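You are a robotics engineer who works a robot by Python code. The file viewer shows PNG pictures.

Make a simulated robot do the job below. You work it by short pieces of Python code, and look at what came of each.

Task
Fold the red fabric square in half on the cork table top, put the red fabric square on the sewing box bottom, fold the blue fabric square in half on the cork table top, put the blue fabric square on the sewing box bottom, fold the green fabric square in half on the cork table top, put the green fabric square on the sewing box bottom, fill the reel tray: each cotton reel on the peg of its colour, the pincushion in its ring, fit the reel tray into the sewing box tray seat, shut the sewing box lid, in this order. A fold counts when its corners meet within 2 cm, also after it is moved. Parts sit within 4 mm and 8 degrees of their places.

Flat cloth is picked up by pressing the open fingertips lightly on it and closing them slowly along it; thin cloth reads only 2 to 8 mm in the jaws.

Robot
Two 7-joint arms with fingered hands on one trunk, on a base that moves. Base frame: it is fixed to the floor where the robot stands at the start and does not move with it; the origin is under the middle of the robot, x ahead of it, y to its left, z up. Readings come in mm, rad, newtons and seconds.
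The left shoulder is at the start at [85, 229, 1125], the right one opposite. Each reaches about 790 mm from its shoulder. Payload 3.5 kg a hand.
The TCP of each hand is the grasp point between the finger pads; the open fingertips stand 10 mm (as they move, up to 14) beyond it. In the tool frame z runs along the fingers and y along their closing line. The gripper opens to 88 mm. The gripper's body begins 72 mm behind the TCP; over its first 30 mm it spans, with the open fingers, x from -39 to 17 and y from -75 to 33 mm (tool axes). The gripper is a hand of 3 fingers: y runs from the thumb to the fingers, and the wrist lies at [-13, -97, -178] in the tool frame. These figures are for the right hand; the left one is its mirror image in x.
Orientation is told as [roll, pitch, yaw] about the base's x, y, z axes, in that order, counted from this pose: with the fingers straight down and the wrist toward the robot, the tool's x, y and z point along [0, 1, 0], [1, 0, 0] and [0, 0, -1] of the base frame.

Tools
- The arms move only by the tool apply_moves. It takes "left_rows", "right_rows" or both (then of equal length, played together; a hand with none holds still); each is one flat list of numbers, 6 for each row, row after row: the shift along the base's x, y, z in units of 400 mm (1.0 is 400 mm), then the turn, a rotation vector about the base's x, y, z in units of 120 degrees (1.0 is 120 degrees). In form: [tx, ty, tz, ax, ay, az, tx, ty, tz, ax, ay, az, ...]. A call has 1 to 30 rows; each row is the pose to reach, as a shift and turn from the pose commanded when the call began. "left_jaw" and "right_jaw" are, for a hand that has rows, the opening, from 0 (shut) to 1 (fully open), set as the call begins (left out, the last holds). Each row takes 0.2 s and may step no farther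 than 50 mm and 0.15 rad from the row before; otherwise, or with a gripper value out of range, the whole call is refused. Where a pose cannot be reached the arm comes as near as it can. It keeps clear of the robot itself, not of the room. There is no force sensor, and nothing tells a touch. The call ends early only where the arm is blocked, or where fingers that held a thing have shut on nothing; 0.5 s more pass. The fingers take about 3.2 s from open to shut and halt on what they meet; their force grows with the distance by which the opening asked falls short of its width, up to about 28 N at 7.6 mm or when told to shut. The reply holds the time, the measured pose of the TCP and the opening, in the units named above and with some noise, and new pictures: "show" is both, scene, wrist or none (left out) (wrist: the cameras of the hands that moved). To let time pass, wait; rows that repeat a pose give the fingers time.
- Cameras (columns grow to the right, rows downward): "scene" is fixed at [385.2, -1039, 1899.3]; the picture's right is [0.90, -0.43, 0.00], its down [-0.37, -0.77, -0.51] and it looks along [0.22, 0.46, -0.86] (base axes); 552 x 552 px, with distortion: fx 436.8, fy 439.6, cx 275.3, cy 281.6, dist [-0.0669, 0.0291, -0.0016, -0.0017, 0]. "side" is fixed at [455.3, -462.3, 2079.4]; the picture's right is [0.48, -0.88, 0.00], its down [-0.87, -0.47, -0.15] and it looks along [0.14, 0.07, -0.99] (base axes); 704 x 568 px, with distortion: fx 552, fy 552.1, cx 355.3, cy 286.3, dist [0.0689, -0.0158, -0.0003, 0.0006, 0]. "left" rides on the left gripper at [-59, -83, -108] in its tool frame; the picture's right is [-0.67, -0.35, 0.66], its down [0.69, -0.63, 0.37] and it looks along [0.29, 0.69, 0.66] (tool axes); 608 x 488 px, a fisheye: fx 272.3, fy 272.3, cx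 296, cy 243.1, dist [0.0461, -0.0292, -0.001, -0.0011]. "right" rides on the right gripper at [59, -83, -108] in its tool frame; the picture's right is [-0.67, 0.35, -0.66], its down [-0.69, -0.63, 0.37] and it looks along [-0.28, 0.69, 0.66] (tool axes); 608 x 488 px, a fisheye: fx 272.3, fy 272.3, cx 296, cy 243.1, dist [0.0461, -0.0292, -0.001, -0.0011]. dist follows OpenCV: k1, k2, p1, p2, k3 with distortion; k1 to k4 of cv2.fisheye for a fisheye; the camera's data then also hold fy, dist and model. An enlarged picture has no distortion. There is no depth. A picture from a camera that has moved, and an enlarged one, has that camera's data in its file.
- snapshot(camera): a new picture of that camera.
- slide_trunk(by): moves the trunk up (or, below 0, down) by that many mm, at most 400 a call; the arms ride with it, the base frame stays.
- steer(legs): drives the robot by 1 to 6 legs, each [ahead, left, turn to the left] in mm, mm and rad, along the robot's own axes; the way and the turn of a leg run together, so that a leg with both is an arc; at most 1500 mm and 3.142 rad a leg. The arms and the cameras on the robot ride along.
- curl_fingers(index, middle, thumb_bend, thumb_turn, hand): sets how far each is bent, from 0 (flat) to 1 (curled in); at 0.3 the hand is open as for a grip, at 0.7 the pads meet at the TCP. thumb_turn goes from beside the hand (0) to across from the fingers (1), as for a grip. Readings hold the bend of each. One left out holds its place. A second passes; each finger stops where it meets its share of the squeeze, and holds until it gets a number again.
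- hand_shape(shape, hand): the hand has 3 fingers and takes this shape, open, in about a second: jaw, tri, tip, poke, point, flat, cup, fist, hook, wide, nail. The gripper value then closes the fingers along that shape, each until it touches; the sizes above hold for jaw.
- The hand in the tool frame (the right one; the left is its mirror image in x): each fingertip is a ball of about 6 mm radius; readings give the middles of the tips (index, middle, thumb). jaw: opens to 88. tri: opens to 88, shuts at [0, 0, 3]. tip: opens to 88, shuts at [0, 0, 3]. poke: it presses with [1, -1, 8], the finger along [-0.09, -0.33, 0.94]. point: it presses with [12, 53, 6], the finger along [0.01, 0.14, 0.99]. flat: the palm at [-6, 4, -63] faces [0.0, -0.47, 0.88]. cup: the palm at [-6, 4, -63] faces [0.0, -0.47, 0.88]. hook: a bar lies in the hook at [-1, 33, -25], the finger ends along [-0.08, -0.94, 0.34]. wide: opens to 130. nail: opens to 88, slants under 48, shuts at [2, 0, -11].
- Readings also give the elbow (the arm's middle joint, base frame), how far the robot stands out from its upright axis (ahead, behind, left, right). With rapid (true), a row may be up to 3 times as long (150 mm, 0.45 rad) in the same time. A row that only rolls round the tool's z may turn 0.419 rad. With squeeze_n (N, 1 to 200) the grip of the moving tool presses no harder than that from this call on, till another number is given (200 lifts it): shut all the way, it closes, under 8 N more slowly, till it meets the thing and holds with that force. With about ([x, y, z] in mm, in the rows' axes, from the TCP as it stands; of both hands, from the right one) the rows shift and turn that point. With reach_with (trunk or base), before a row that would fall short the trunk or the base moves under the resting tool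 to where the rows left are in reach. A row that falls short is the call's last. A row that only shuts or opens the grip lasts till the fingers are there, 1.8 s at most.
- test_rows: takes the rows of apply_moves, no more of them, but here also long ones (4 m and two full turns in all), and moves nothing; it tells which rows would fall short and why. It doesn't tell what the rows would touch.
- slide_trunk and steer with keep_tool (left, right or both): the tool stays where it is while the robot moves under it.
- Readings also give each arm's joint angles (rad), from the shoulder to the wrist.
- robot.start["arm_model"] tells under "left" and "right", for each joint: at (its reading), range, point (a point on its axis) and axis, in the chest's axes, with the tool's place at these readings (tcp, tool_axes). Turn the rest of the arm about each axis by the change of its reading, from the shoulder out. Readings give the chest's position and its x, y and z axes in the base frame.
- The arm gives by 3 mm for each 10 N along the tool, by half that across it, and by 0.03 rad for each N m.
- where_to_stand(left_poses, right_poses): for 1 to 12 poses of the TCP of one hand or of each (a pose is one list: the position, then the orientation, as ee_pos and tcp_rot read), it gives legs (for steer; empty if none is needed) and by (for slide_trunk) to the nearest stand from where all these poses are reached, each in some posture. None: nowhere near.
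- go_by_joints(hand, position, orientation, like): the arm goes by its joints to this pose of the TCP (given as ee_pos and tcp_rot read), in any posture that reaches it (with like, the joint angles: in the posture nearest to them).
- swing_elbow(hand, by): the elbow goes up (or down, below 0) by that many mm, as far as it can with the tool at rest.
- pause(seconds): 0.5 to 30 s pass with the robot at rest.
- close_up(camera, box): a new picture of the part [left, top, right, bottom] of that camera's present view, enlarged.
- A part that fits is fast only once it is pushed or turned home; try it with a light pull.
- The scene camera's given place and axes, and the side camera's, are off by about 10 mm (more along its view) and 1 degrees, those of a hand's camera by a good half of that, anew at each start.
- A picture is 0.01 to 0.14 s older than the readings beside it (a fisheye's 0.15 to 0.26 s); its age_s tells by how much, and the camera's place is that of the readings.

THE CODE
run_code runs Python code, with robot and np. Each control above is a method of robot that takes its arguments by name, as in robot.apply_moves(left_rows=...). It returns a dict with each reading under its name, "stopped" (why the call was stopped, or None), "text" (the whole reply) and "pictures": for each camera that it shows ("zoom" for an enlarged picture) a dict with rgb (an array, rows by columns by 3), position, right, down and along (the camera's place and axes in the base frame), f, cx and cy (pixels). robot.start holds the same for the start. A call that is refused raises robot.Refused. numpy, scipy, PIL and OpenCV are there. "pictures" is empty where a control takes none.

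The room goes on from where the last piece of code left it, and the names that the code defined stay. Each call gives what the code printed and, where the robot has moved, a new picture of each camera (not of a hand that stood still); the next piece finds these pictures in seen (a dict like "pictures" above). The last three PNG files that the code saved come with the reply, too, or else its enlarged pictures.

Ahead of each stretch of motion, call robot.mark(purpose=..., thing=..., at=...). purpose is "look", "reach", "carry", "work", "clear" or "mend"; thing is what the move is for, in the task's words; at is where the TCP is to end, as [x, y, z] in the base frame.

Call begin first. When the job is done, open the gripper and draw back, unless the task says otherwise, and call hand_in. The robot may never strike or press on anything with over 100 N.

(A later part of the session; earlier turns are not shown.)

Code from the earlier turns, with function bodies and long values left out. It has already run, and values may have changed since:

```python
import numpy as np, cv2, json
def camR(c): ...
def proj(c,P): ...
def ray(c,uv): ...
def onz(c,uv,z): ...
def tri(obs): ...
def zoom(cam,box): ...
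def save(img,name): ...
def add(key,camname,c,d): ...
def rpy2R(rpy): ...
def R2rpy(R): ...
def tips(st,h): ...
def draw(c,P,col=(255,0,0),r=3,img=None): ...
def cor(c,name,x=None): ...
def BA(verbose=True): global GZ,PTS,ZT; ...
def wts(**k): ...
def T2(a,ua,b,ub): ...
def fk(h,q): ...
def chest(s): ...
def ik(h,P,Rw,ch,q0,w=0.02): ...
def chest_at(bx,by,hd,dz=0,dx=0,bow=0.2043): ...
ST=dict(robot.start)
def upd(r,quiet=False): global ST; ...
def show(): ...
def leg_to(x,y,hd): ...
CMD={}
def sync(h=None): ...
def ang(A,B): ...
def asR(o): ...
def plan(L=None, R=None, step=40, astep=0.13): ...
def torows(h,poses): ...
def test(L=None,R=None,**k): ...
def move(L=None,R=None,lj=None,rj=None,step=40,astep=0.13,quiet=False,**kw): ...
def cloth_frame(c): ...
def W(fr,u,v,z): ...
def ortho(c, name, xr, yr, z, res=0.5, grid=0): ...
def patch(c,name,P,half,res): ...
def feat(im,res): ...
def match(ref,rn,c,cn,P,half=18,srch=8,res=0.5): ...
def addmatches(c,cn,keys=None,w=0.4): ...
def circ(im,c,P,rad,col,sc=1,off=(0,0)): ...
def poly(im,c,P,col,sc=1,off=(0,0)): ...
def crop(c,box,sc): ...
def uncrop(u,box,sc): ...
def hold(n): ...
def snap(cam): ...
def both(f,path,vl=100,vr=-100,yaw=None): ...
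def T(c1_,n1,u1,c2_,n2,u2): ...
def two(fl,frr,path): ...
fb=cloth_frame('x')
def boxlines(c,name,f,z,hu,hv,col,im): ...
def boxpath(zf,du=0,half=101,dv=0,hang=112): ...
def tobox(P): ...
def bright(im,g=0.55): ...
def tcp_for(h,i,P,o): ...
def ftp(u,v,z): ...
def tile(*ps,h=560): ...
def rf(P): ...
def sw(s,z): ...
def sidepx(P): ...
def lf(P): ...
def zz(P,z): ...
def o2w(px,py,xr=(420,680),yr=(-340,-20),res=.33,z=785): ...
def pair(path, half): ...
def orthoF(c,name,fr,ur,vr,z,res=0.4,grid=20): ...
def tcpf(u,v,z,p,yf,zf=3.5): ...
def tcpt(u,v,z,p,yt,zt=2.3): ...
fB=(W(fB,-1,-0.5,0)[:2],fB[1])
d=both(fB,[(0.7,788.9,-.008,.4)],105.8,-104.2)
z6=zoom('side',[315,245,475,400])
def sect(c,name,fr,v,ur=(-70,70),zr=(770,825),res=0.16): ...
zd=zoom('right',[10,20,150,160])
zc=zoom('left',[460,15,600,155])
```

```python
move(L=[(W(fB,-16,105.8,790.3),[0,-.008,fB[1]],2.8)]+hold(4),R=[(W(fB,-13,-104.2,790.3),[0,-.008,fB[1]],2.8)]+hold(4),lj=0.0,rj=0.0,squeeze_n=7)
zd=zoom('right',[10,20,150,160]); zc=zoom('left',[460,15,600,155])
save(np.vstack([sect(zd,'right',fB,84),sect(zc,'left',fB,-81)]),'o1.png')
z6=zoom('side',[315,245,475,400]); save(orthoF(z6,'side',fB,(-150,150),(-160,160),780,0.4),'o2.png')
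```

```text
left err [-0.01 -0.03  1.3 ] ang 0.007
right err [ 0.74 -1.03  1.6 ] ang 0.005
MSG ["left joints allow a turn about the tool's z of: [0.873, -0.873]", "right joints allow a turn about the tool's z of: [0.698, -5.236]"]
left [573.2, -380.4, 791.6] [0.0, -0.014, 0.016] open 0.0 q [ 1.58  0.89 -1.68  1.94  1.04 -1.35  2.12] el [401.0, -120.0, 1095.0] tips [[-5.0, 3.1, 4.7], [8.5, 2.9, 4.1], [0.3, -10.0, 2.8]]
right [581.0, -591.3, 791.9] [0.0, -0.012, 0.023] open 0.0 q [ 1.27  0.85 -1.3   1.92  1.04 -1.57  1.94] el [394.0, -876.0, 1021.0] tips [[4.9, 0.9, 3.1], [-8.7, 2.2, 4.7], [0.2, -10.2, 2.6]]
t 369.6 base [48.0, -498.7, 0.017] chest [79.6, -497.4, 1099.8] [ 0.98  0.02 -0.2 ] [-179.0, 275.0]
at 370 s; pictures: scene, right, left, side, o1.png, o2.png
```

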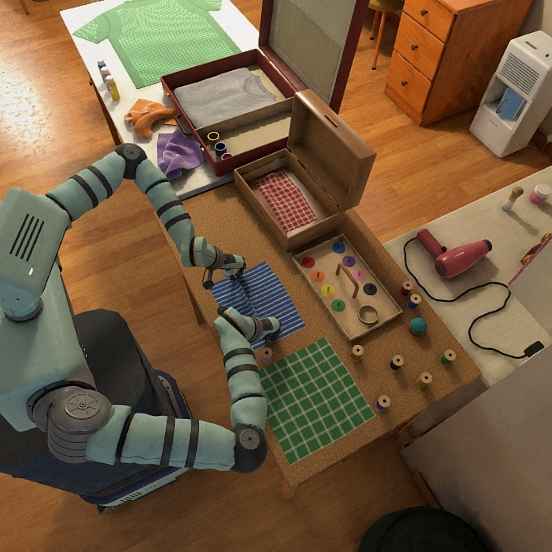

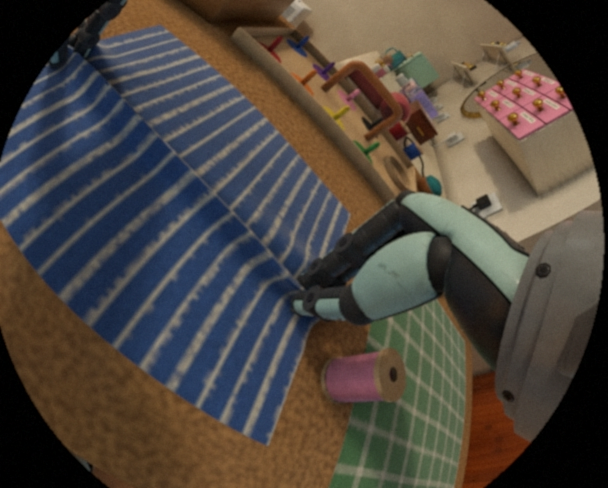

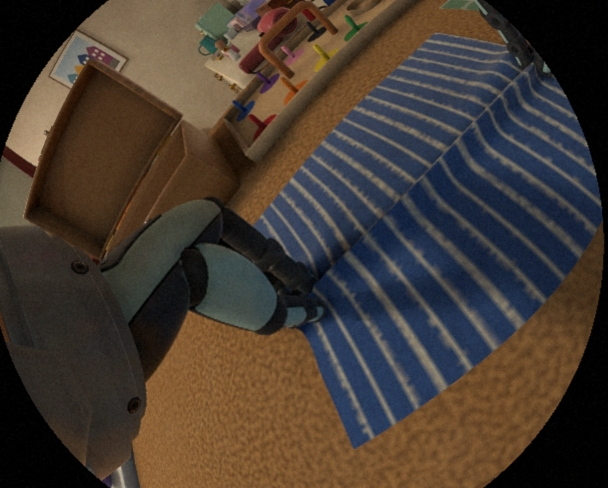

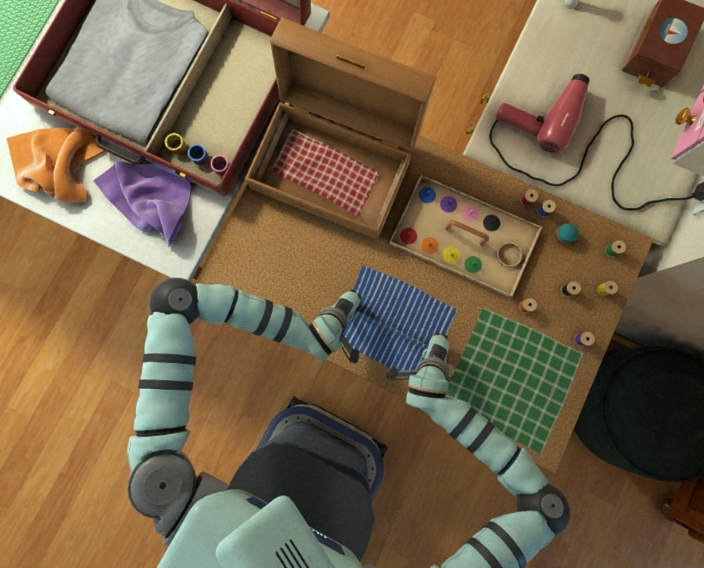

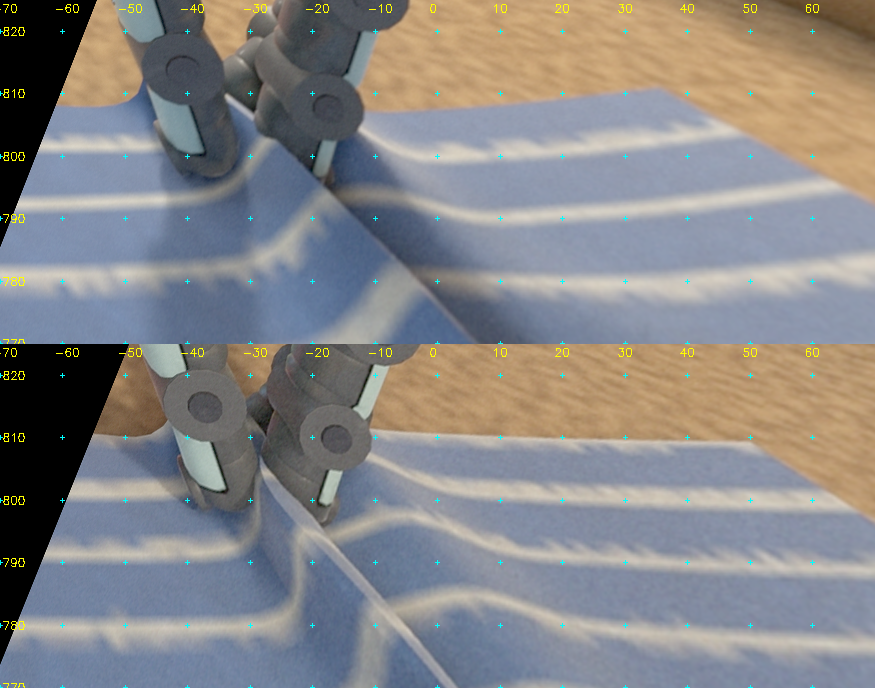

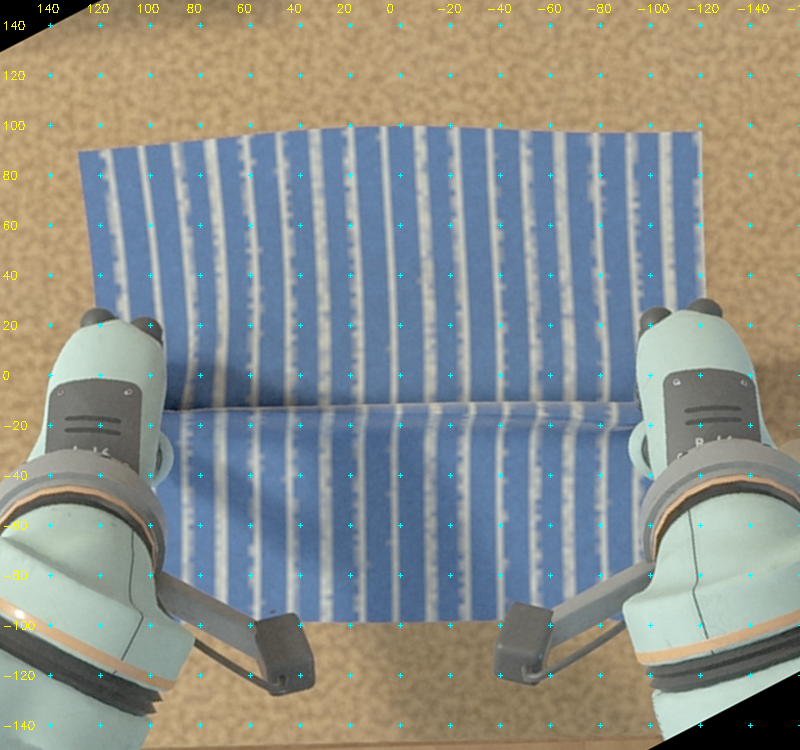

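```python
pl=CMD['left'][0]; pr=CMD['right'][0]; c0=(pl+pr)/2; half=np.linalg.norm((pl-pr)[:2])/2; print(c0,half)
yb=0.03
robot.mark(purpose='work',thing='blue fabric square',at=[700.,-365.,800.])
move(**pair([(c0[0],c0[1],815,yb,0,8),(c0[0]-15,c0[1]+6,885,yb,0,16),(505,c0[1]+12,945,yb,0,16)],half))
za=zoom('left',[290,150,520,420]); zb=zoom('right',[90,150,320,420]); save(tile(za,zb,h=608),'t1.png')
z6=zoom('side',[300,260,460,410]); zs=zoom('scene',[170,220,310,380]); save(tile(z6,zs,h=608),'t3.png')
```

```text
[ 576.73 -485.32  790.3 ] 105.01071373912283
left err [-0.85  0.26 -0.6 ] ang 0.008
right err [-0.15 -1.02 -0.1 ] ang 0.003
MSG ["left joints allow a turn about the tool's z of: [2.443, -1.571]", "right joints allow a turn about the tool's z of: [1.571, -2.618]"]
left [501.0, -368.1, 944.4] [0.003, -0.005, 0.024] open 0.0 q [ 1.93  1.14 -1.6   2.34  1.51 -1.58  2.22] el [361.0, -86.0, 1206.0] tips [[-5.0, 3.1, 4.7], [8.8, 0.7, 2.5], [0.1, -7.8, 2.9]]
right [508.0, -579.3, 944.9] [-0.002, 0.002, 0.031] open 0.0 q [ 1.61  0.99 -1.21  2.28  1.62 -1.94  2.25] el [403.0, -882.0, 1129.0] tips [[4.9, 0.9, 3.1], [-9.4, -0.1, 3.5], [0.2, -10.2, 2.6]]
t 373.3 base [48.0, -498.7, 0.017] chest [79.2, -497.2, 1100.7] [ 0.98  0.02 -0.2 ] [-179.0, 275.0]
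at 375 s; pictures: scene, right, left, side, t1.png, t3.png
```

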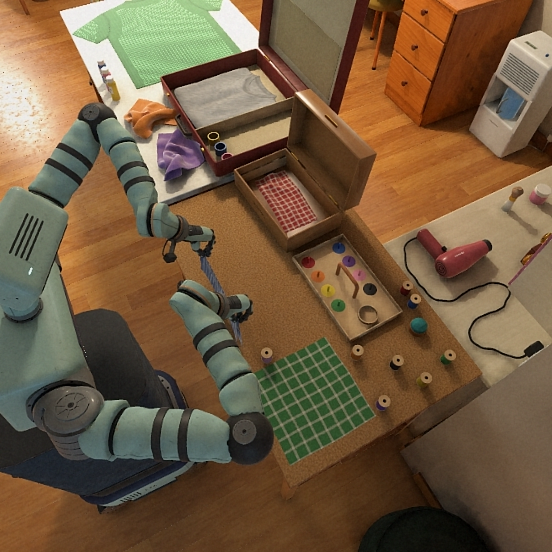

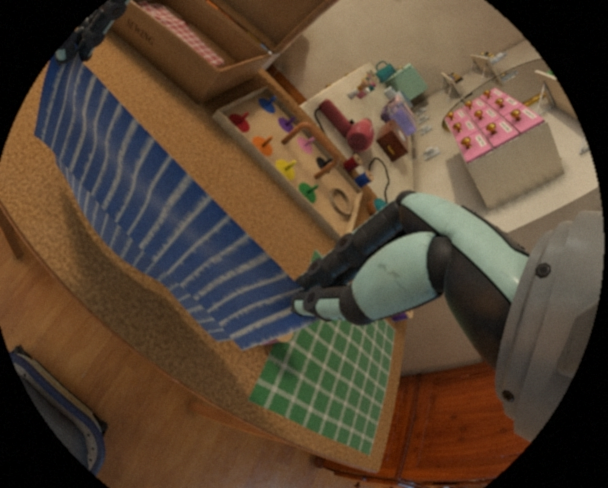

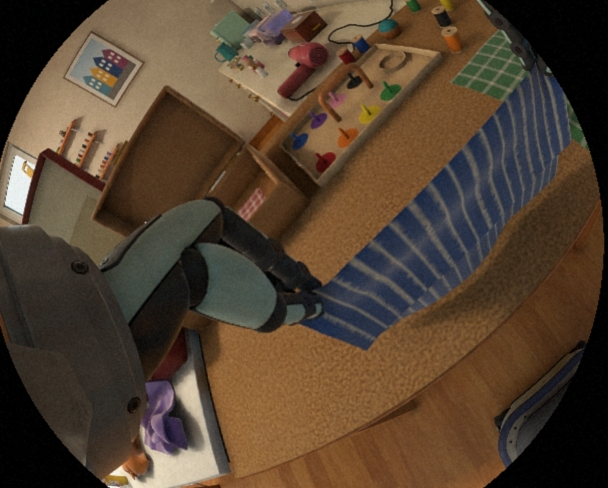

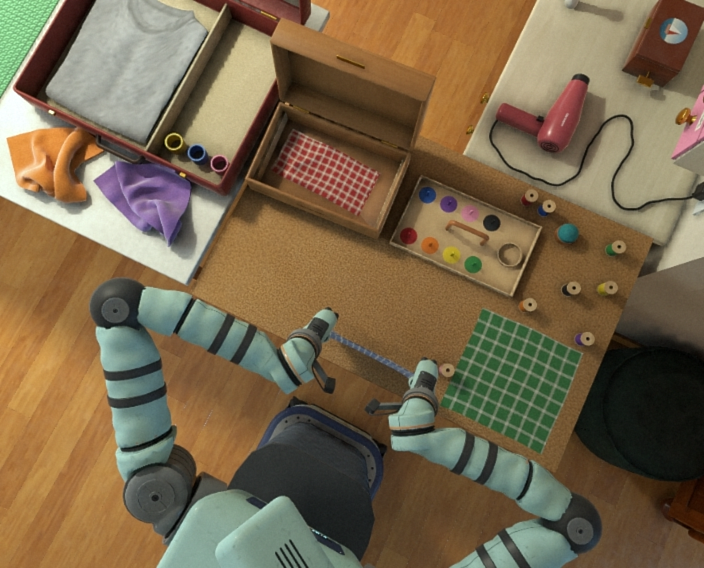

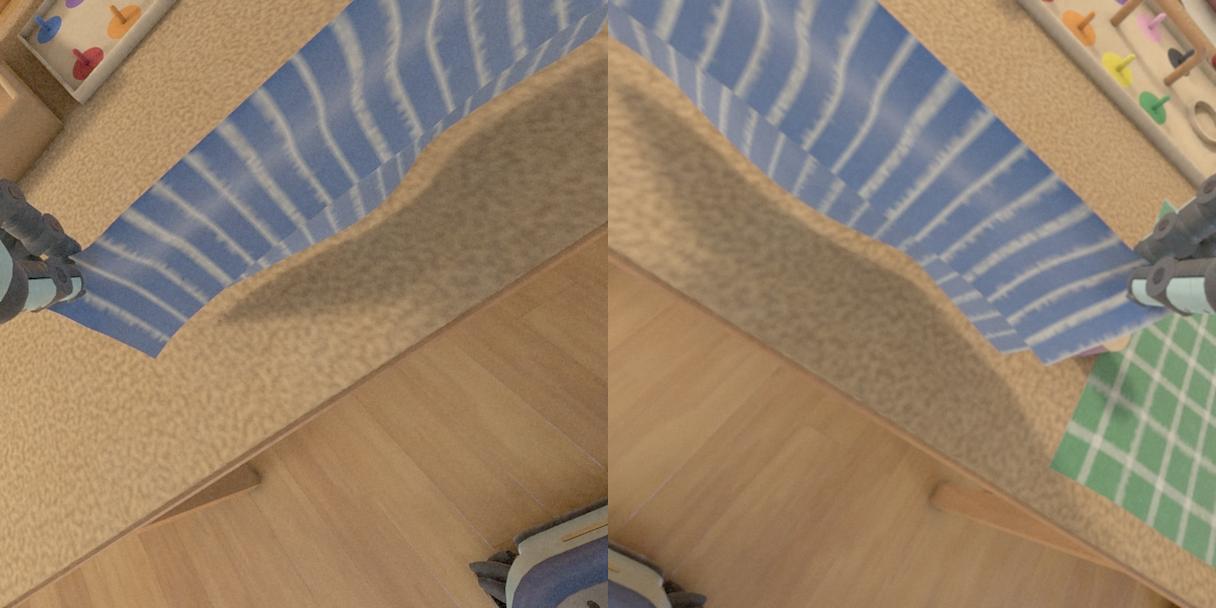

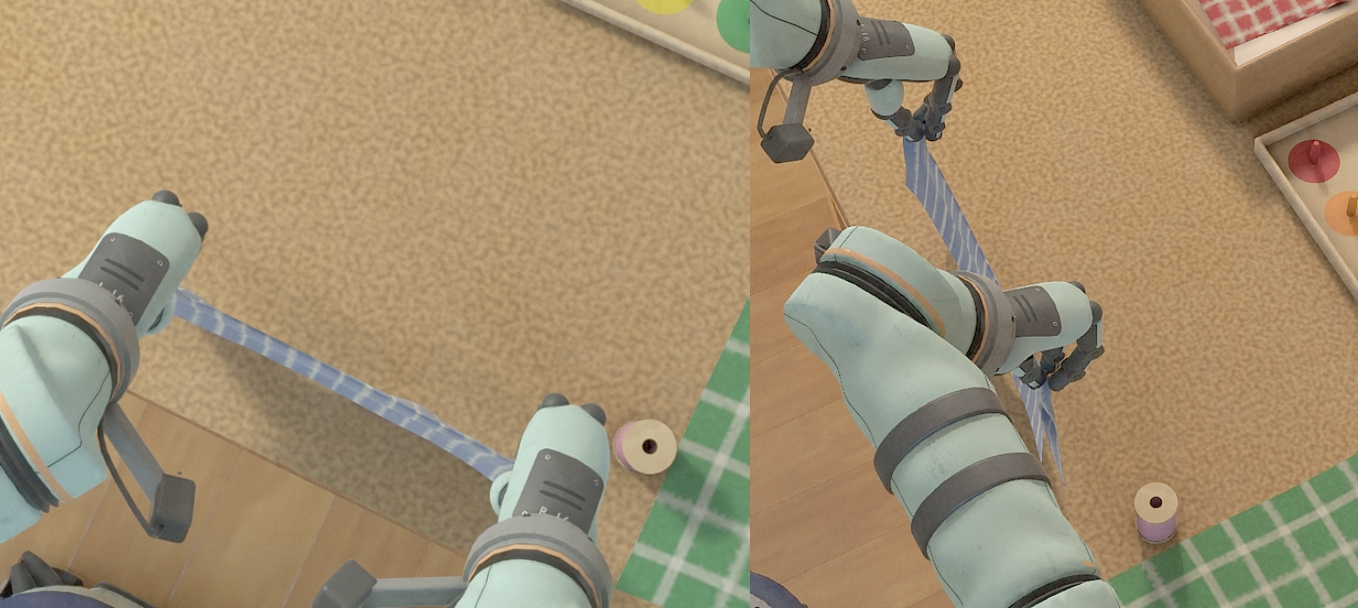

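```python
yc=c0[1]+12
move(**pair([(515,yc,915,yb,0,12),(560,yc+1,900,yb,0,14),(625,yc+3,852,yb,.05,16),(680,yc+5,812,yb,.12,14),(702,yc+5,799,yb,.15,8)],half),quiet=True)
fB2=(np.array([700.,yc+5]),yb)
z6=zoom('side',[320,230,480,390]); save(orthoF(z6,'side',fB2,(-200,50),(-160,160),781,0.4),'o2.png')
za=zoom('left',[280,230,520,487]); zb=zoom('right',[90,230,330,487]); save(tile(za,zb,h=608),'t1.png')
```

```text
left err [-0.65  0.06 -0.7 ] ang 0.007
right err [-0.45 -0.22 -0.7 ] ang 0.004
MSG ["left joints allow a turn about the tool's z of: [1.222, -1.047]", "right joints allow a turn about the tool's z of: [1.047, -1.222]"]
at 380 s; pictures: scene, right, left, side, o2.png, t1.png
```

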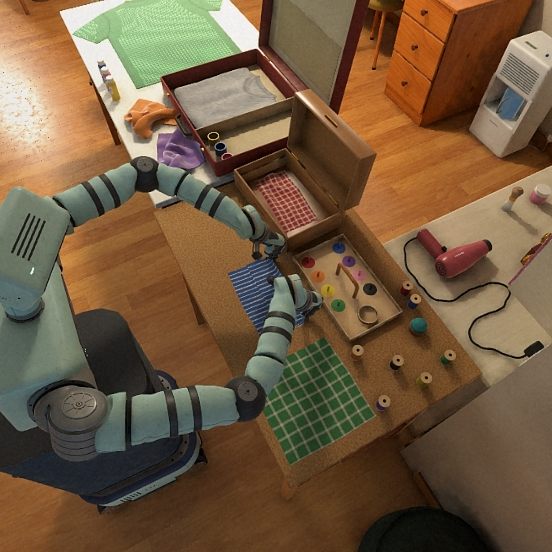

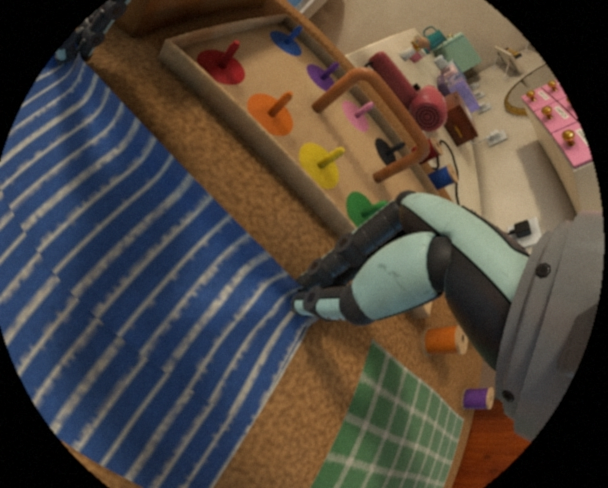

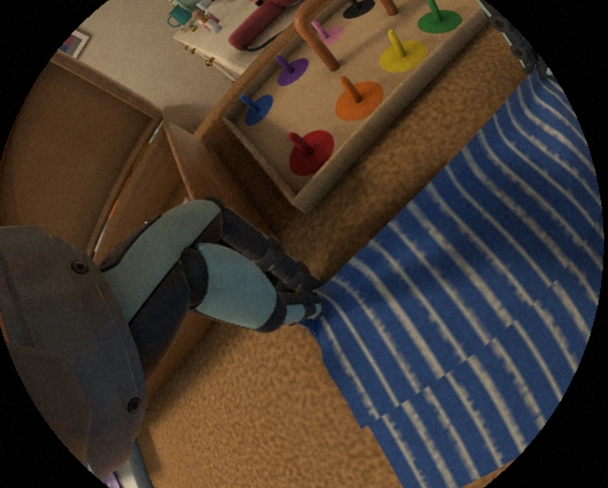

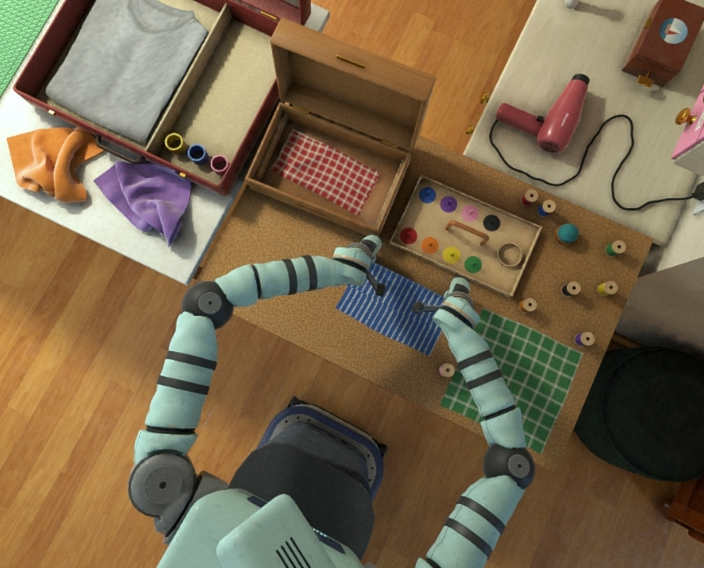

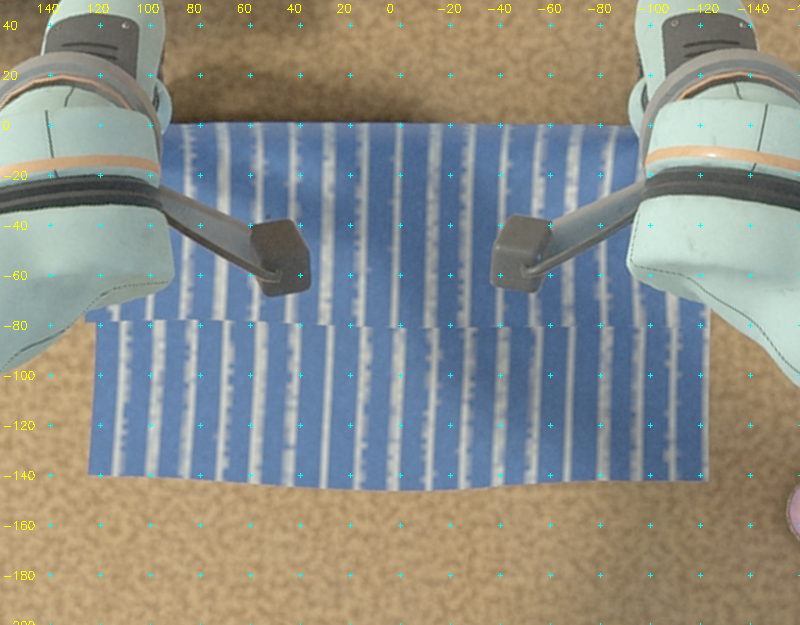

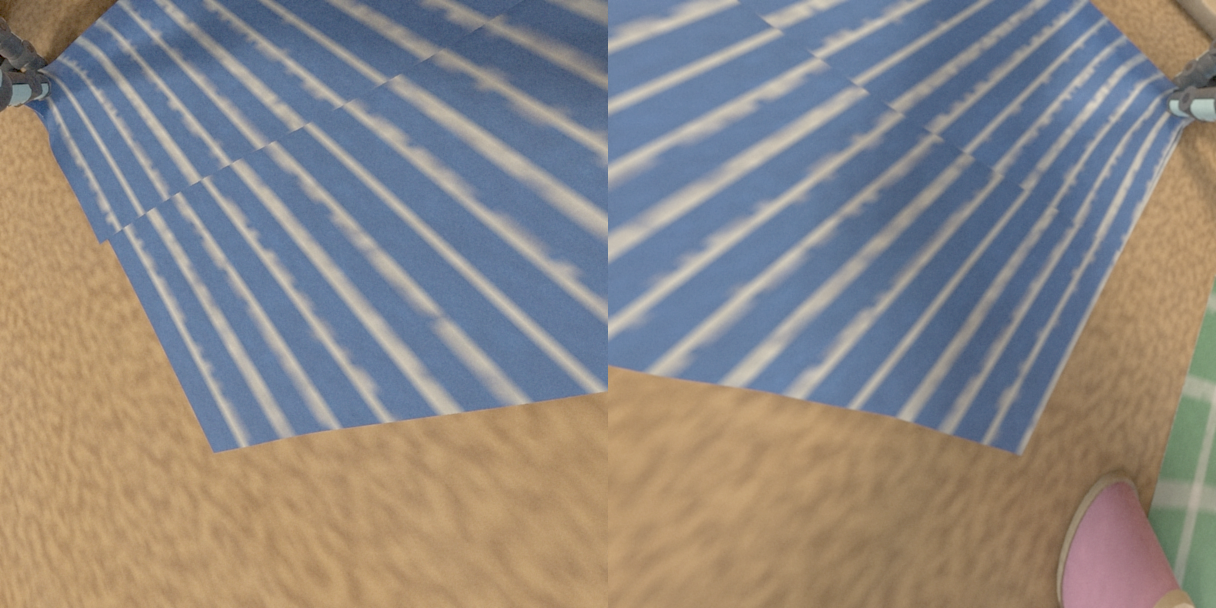

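```python
def fing(fr,u,v,z,p,hand,yf=49.5,zf=2.5):
    o_=[0,p,fr[1]]; return (W(fr,u,v,z)-rpy2R(o_)@np.array([2 if hand=='left' else -2,yf,zf]),o_)
def fing2(fr,path,vl,vr,**k):
    return dict(L=[(*fing(fr,u,vl,z,p,'left',**k),s) for u,z,p,s in path],R=[(*fing(fr,u,vr,z,p,'right',**k),s) for u,z,p,s in path])
robot.mark(purpose='work',thing='blue fabric square',at=list(map(float,fing(fB2,-66,105,787,.4,'left')[0])))
a_=both(fB2,[(2,799.5,.15,.2),(2,830,.15,8)],105,-105); b_=fing2(fB2,[(-60,825,.35,14),(-67,795,.4,8)],106,-106)
move(L=a_['L']+b_['L'],R=a_['R']+b_['R'],lj=1,rj=1,quiet=True)
print(tips(ST,'left'),tips(ST,'right'))
z6=zoom('side',[320,230,480,390]); save(orthoF(z6,'side',fB2,(-200,50),(-160,160),781,0.4),'o2.png')
zd=zoom('right',[10,0,200,160]); zc=zoom('left',[410,0,600,160]); save(tile(zd,zc,h=500),'t2.png')
```

```text
left err [-0.61 -0.18 -0.98] ang 0.001
right err [-0.35 -0.38 -0.98] ang 0.002
MSG ["left joints allow a turn about the tool's z of: [1.92, -1.571]", "right joints allow a turn about the tool's z of: [1.571, -1.92]"]
[[ 630.19 -371.89  793.93]
 [ 629.38 -356.51  793.42]
 [ 538.03 -369.95  833.51]] [[ 635.79 -569.45  794.6 ]
 [ 636.58 -583.34  793.49]
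 [ 545.27 -577.39  834.81]]
at 386 s; pictures: scene, right, left, side, o2.png, t2.png
```

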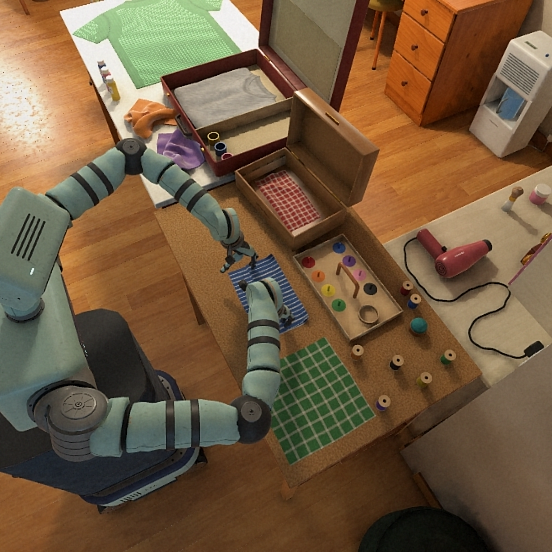

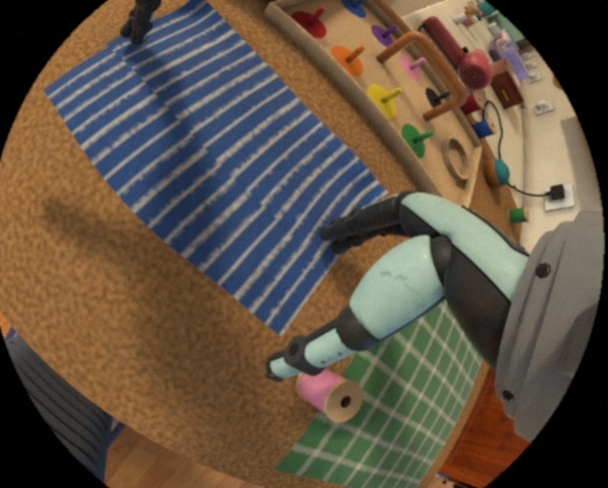

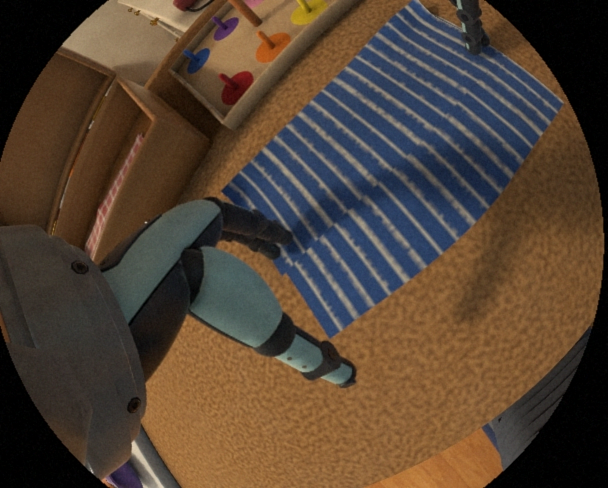

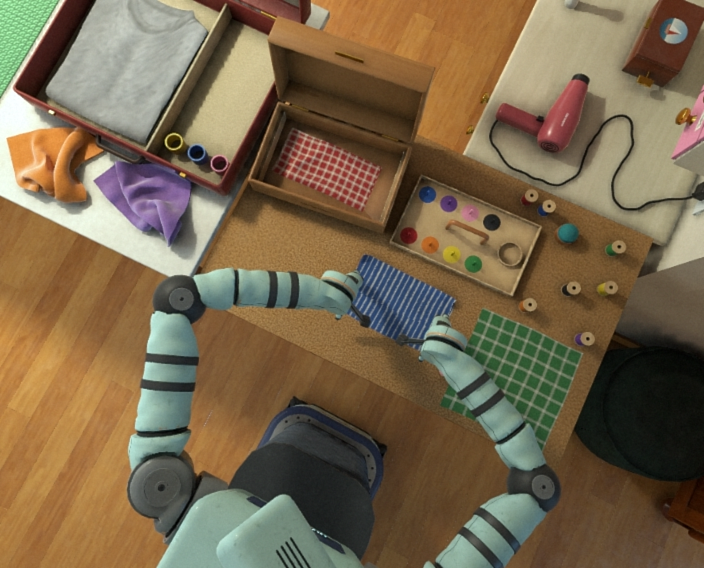

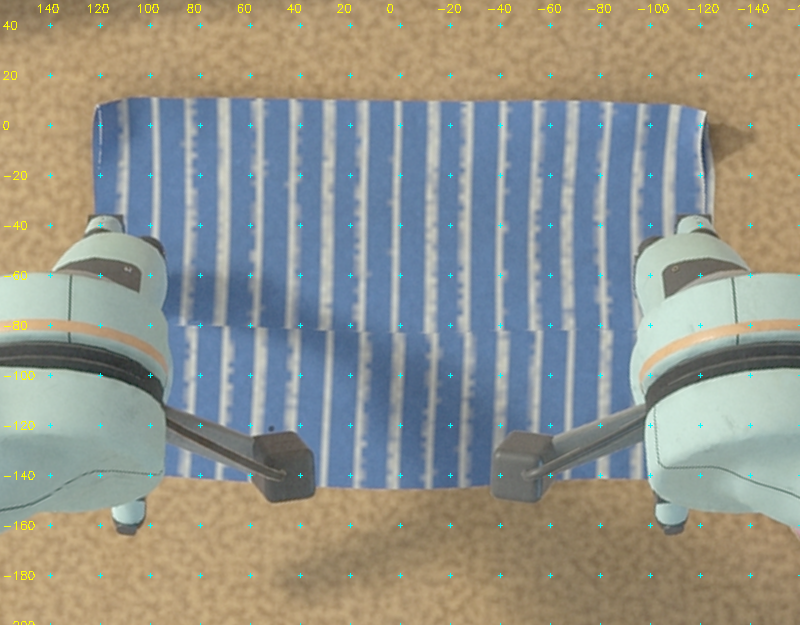

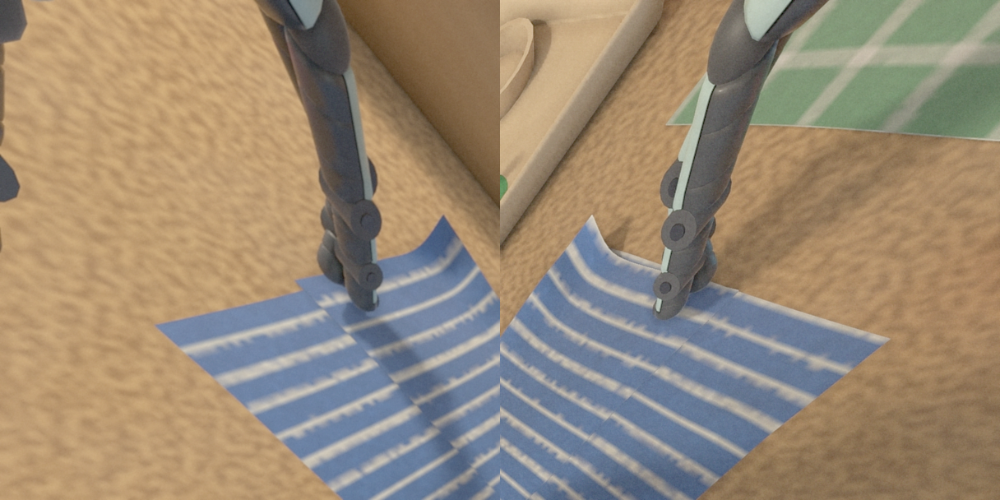

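```python
s_now=snap('side'); s_old=robot.start['pictures']['side']
zbx=zoom('side',[235,10,455,245]); ztr=zoom('side',[380,160,560,310])
save(orthoF(zbx,'side',fb,(-130,130),(-200,200),848,0.45),'o1.png')
ftr=(np.array([854.,-539.]),0.063)
o_new=orthoF(s_now,'side',ftr,(-130,130),(-200,200),795,0.5); o_old=orthoF(s_old,'side',ftr,(-130,130),(-200,200),795,0.5)
save(np.vstack([o_old,o_new]),'o2.png')
def shift(a,b,box):
    x0,y0,x1,y1=box; A=cv2.cvtColor(a,cv2.COLOR_RGB2GRAY).astype(np.float32); B_=cv2.cvtColor(b,cv2.COLOR_RGB2GRAY).astype(np.float32)
    M=np.eye(2,3,dtype=np.float32); cc,M=cv2.findTransformECC(A[y0:y1,x0:x1],B_[y0:y1,x0:x1],M,cv2.MOTION_EUCLIDEAN,(3,200,1e-6),None,3); return cc,M
print(shift(orthoF(s_old,'side',ftr,(-100,100),(-165,165),790,0.5,0),orthoF(s_now,'side',ftr,(-100,100),(-165,165),790,0.5,0),(0,0,660,400)))
```

```text
(0.9816346201755767, array([[ 1.  ,  0.  , -0.92],
       [-0.  ,  1.  , -1.94]], dtype=float32))
at 389 s; pictures: o1.png, o2.png
```

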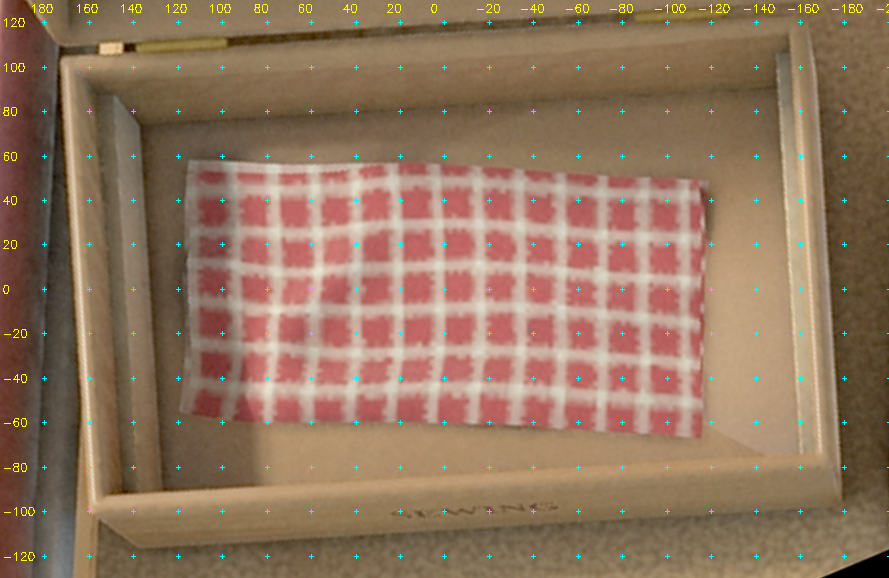

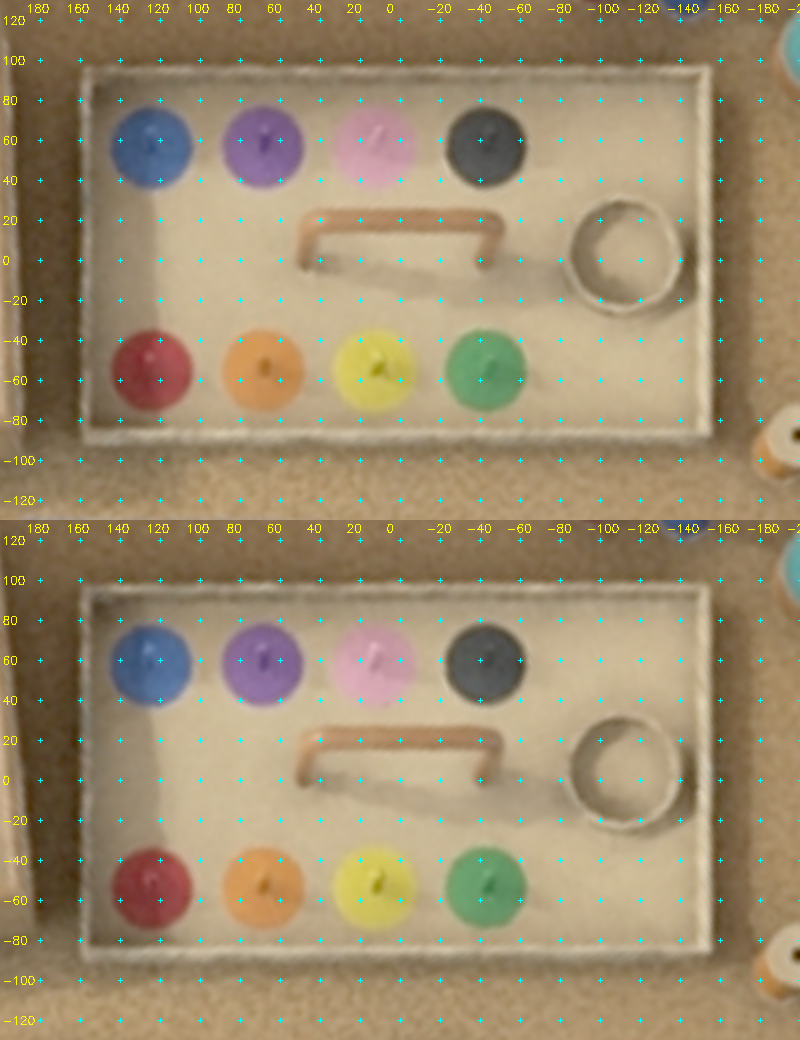

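```python
fb_old=fb
move(**fing2(fB2,[(-68,786.8,.4,3),(-100,786.8,.4,5)],106,-106),quiet=True)
print(tips(ST,'left')[:,2],tips(ST,'right')[:,2])
z6=zoom('side',[320,230,480,390]); save(orthoF(z6,'side',fB2,(-200,50),(-160,160),781,0.4),'o2.png')
zd=zoom('right',[10,0,200,160]); zc=zoom('left',[410,0,600,160]); save(tile(zd,zc,h=500),'t2.png')
```

```text
left err [ 0.77 -0.09  0.92] ang 0.009
right err [ 0.93 -0.49  1.02] ang 0.009
MSG ["left joints allow a turn about the tool's z of: [2.094, -1.571]", "right joints allow a turn about the tool's z of: [1.571, -2.269]"]
[788.04 787.46 826.78] [788.83 788.43 828.19]
at 394 s; pictures: scene, right, left, side, o2.png, t2.png
```

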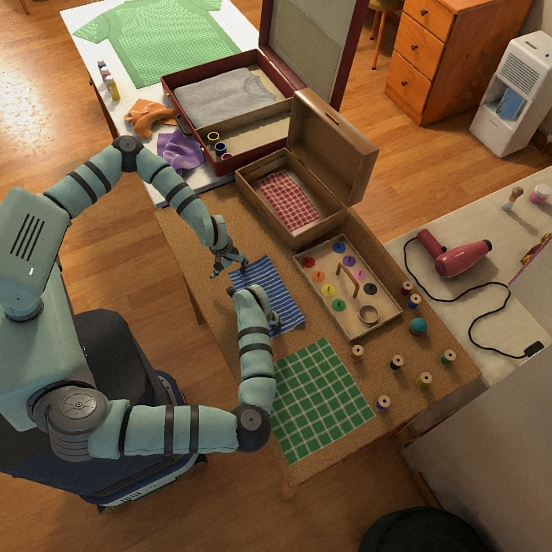

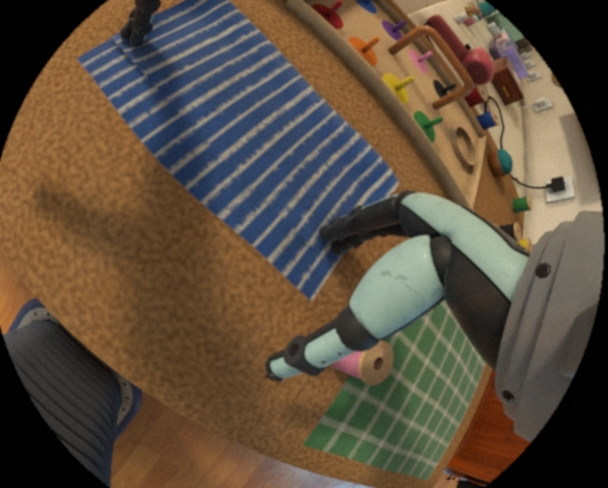

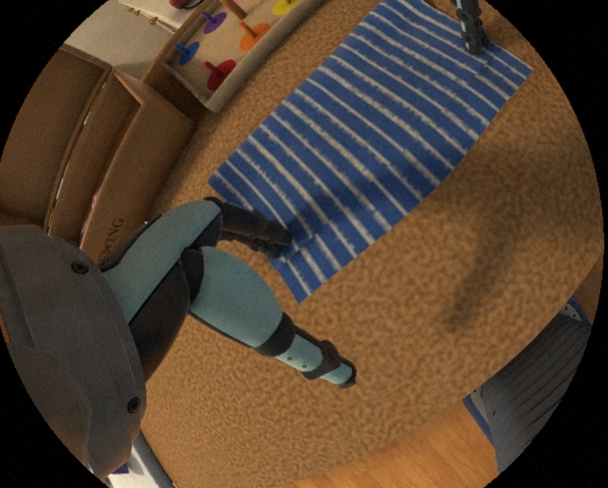

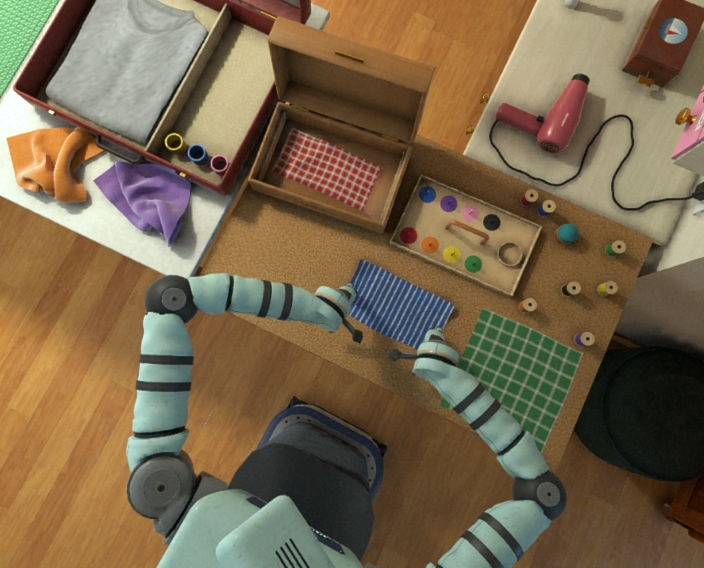

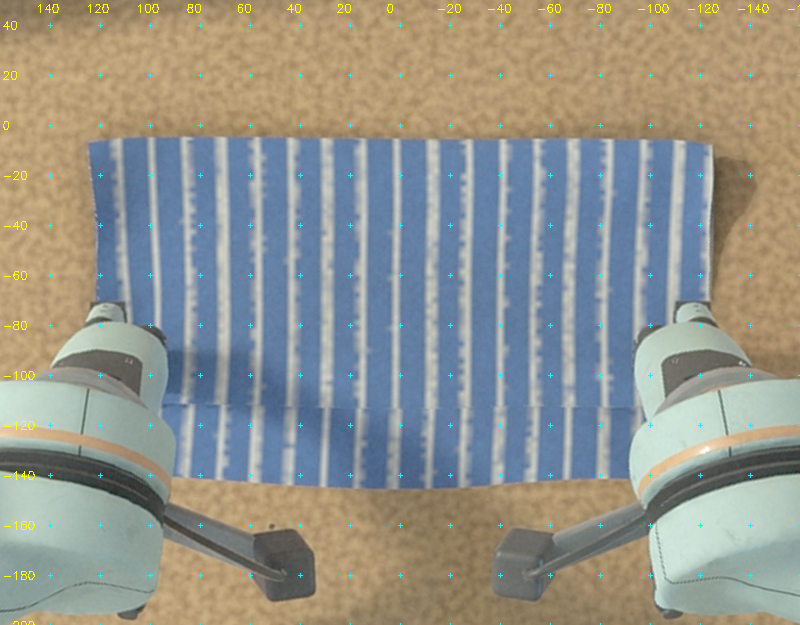

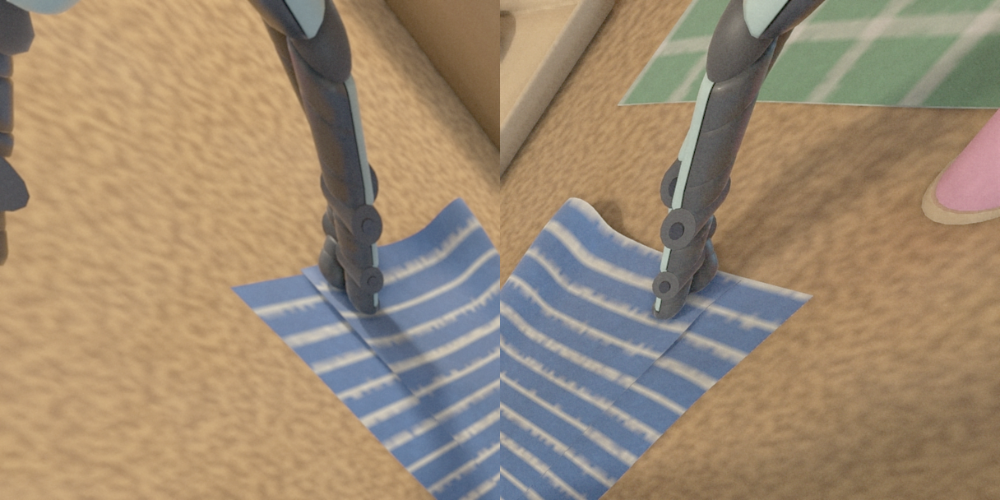

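```python
import time
robot.mark(purpose="work", thing="blue fabric square", at=[float(x) for x in W(fB2,-129,0,790)])
move(**fing2(fB2,[(-129,786.8,.4,5)],106,-106))
pz=zoom('side',[300,130,560,390]) if False else None
import inspect
```

```text
left err [0.26 0.77 1.02] ang 0.007
right err [-0.18 -0.32  0.92] ang 0.004
MSG ["left joints allow a turn about the tool's z of: [2.269, -1.571]", "right joints allow a turn about the tool's z of: [1.571, -2.269]"]
left [523.6, -368.8, 809.4] [0.002, 0.393, 0.032] open 85.7 q [ 1.67  0.95 -1.66  1.9   1.62 -1.33  1.8 ] el [397.0, -112.0, 1125.0] tips [[-5.4, 50.2, 2.3], [9.1, 48.1, 3.8], [-0.6, -50.0, 1.7]]
right [529.4, -577.8, 809.3] [0.002, 0.396, 0.03] open 80.0 q [ 1.4   0.83 -1.28  1.85  1.62 -1.68  1.84] el [410.0, -860.0, 1050.0] tips [[5.3, 49.4, 1.9], [-9.7, 49.1, 2.8], [-0.1, -49.8, 0.2]]
t 396.4 base [48.0, -498.7, 0.017] chest [80.1, -497.2, 1099.5] [ 0.98  0.02 -0.2 ] [-179.0, 275.0]
at 397 s; pictures: scene, right, left, side
```

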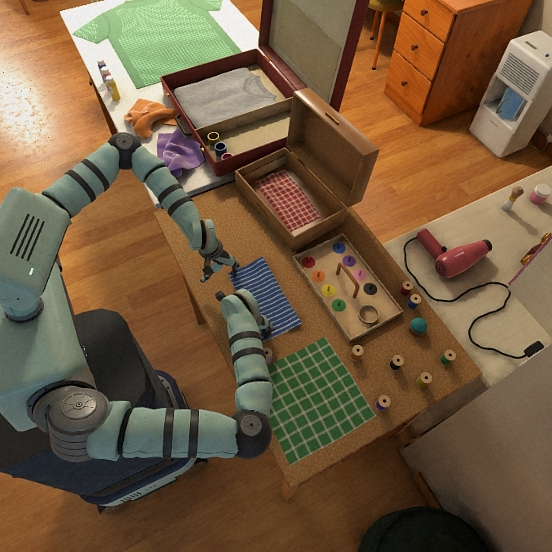

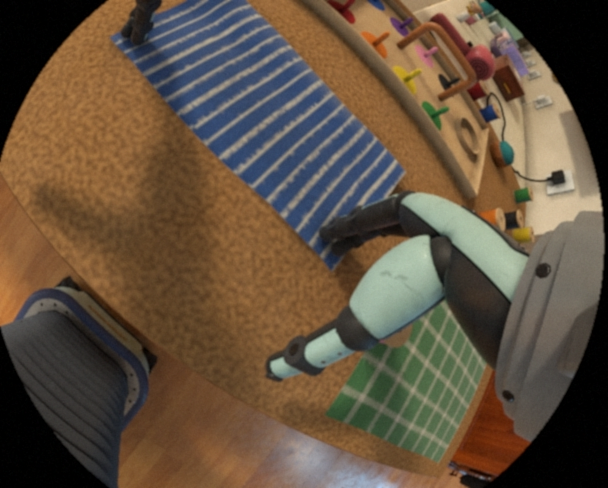

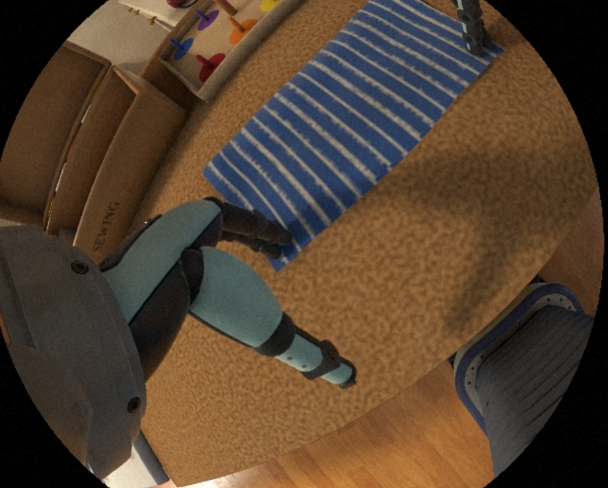

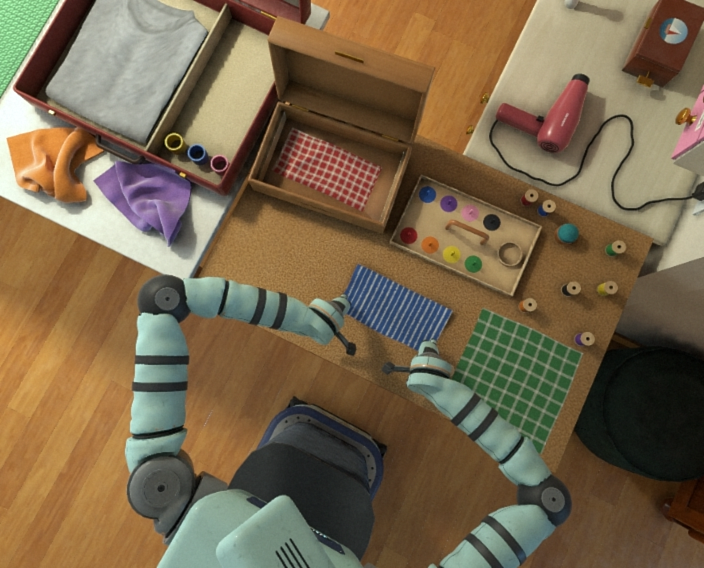

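```python
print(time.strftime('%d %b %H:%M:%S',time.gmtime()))
pl=zoom('left',[190,150,340,300]); pr=zoom('right',[270,150,420,300])
pl2=zoom('left',[400,0,540,120]); pr2=zoom('right',[80,0,220,120])
a=orthoF(pl,'left',fB2,(-170,0),(60,160),781.5,0.3)
b=orthoF(pr,'right',fB2,(-170,0),(-160,-60),781.5,0.3)
c=orthoF(pr2,'right',fB2,(-170,0),(60,160),781.5,0.3)
d=orthoF(pl2,'left',fB2,(-170,0),(-160,-60),781.5,0.3)
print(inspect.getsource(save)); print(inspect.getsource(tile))
save(np.hstack([a,c,d,b]))
```

```text
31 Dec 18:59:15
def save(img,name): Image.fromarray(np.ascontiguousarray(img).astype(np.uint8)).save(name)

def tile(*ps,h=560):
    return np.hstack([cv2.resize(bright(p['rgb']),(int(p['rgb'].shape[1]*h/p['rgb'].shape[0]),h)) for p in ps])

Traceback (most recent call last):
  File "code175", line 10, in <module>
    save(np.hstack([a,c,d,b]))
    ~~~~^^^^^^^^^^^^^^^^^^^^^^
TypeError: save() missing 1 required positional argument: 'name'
at 399 s; pictures: 742_zoom.png, 743_zoom.png, 744_zoom.png
```

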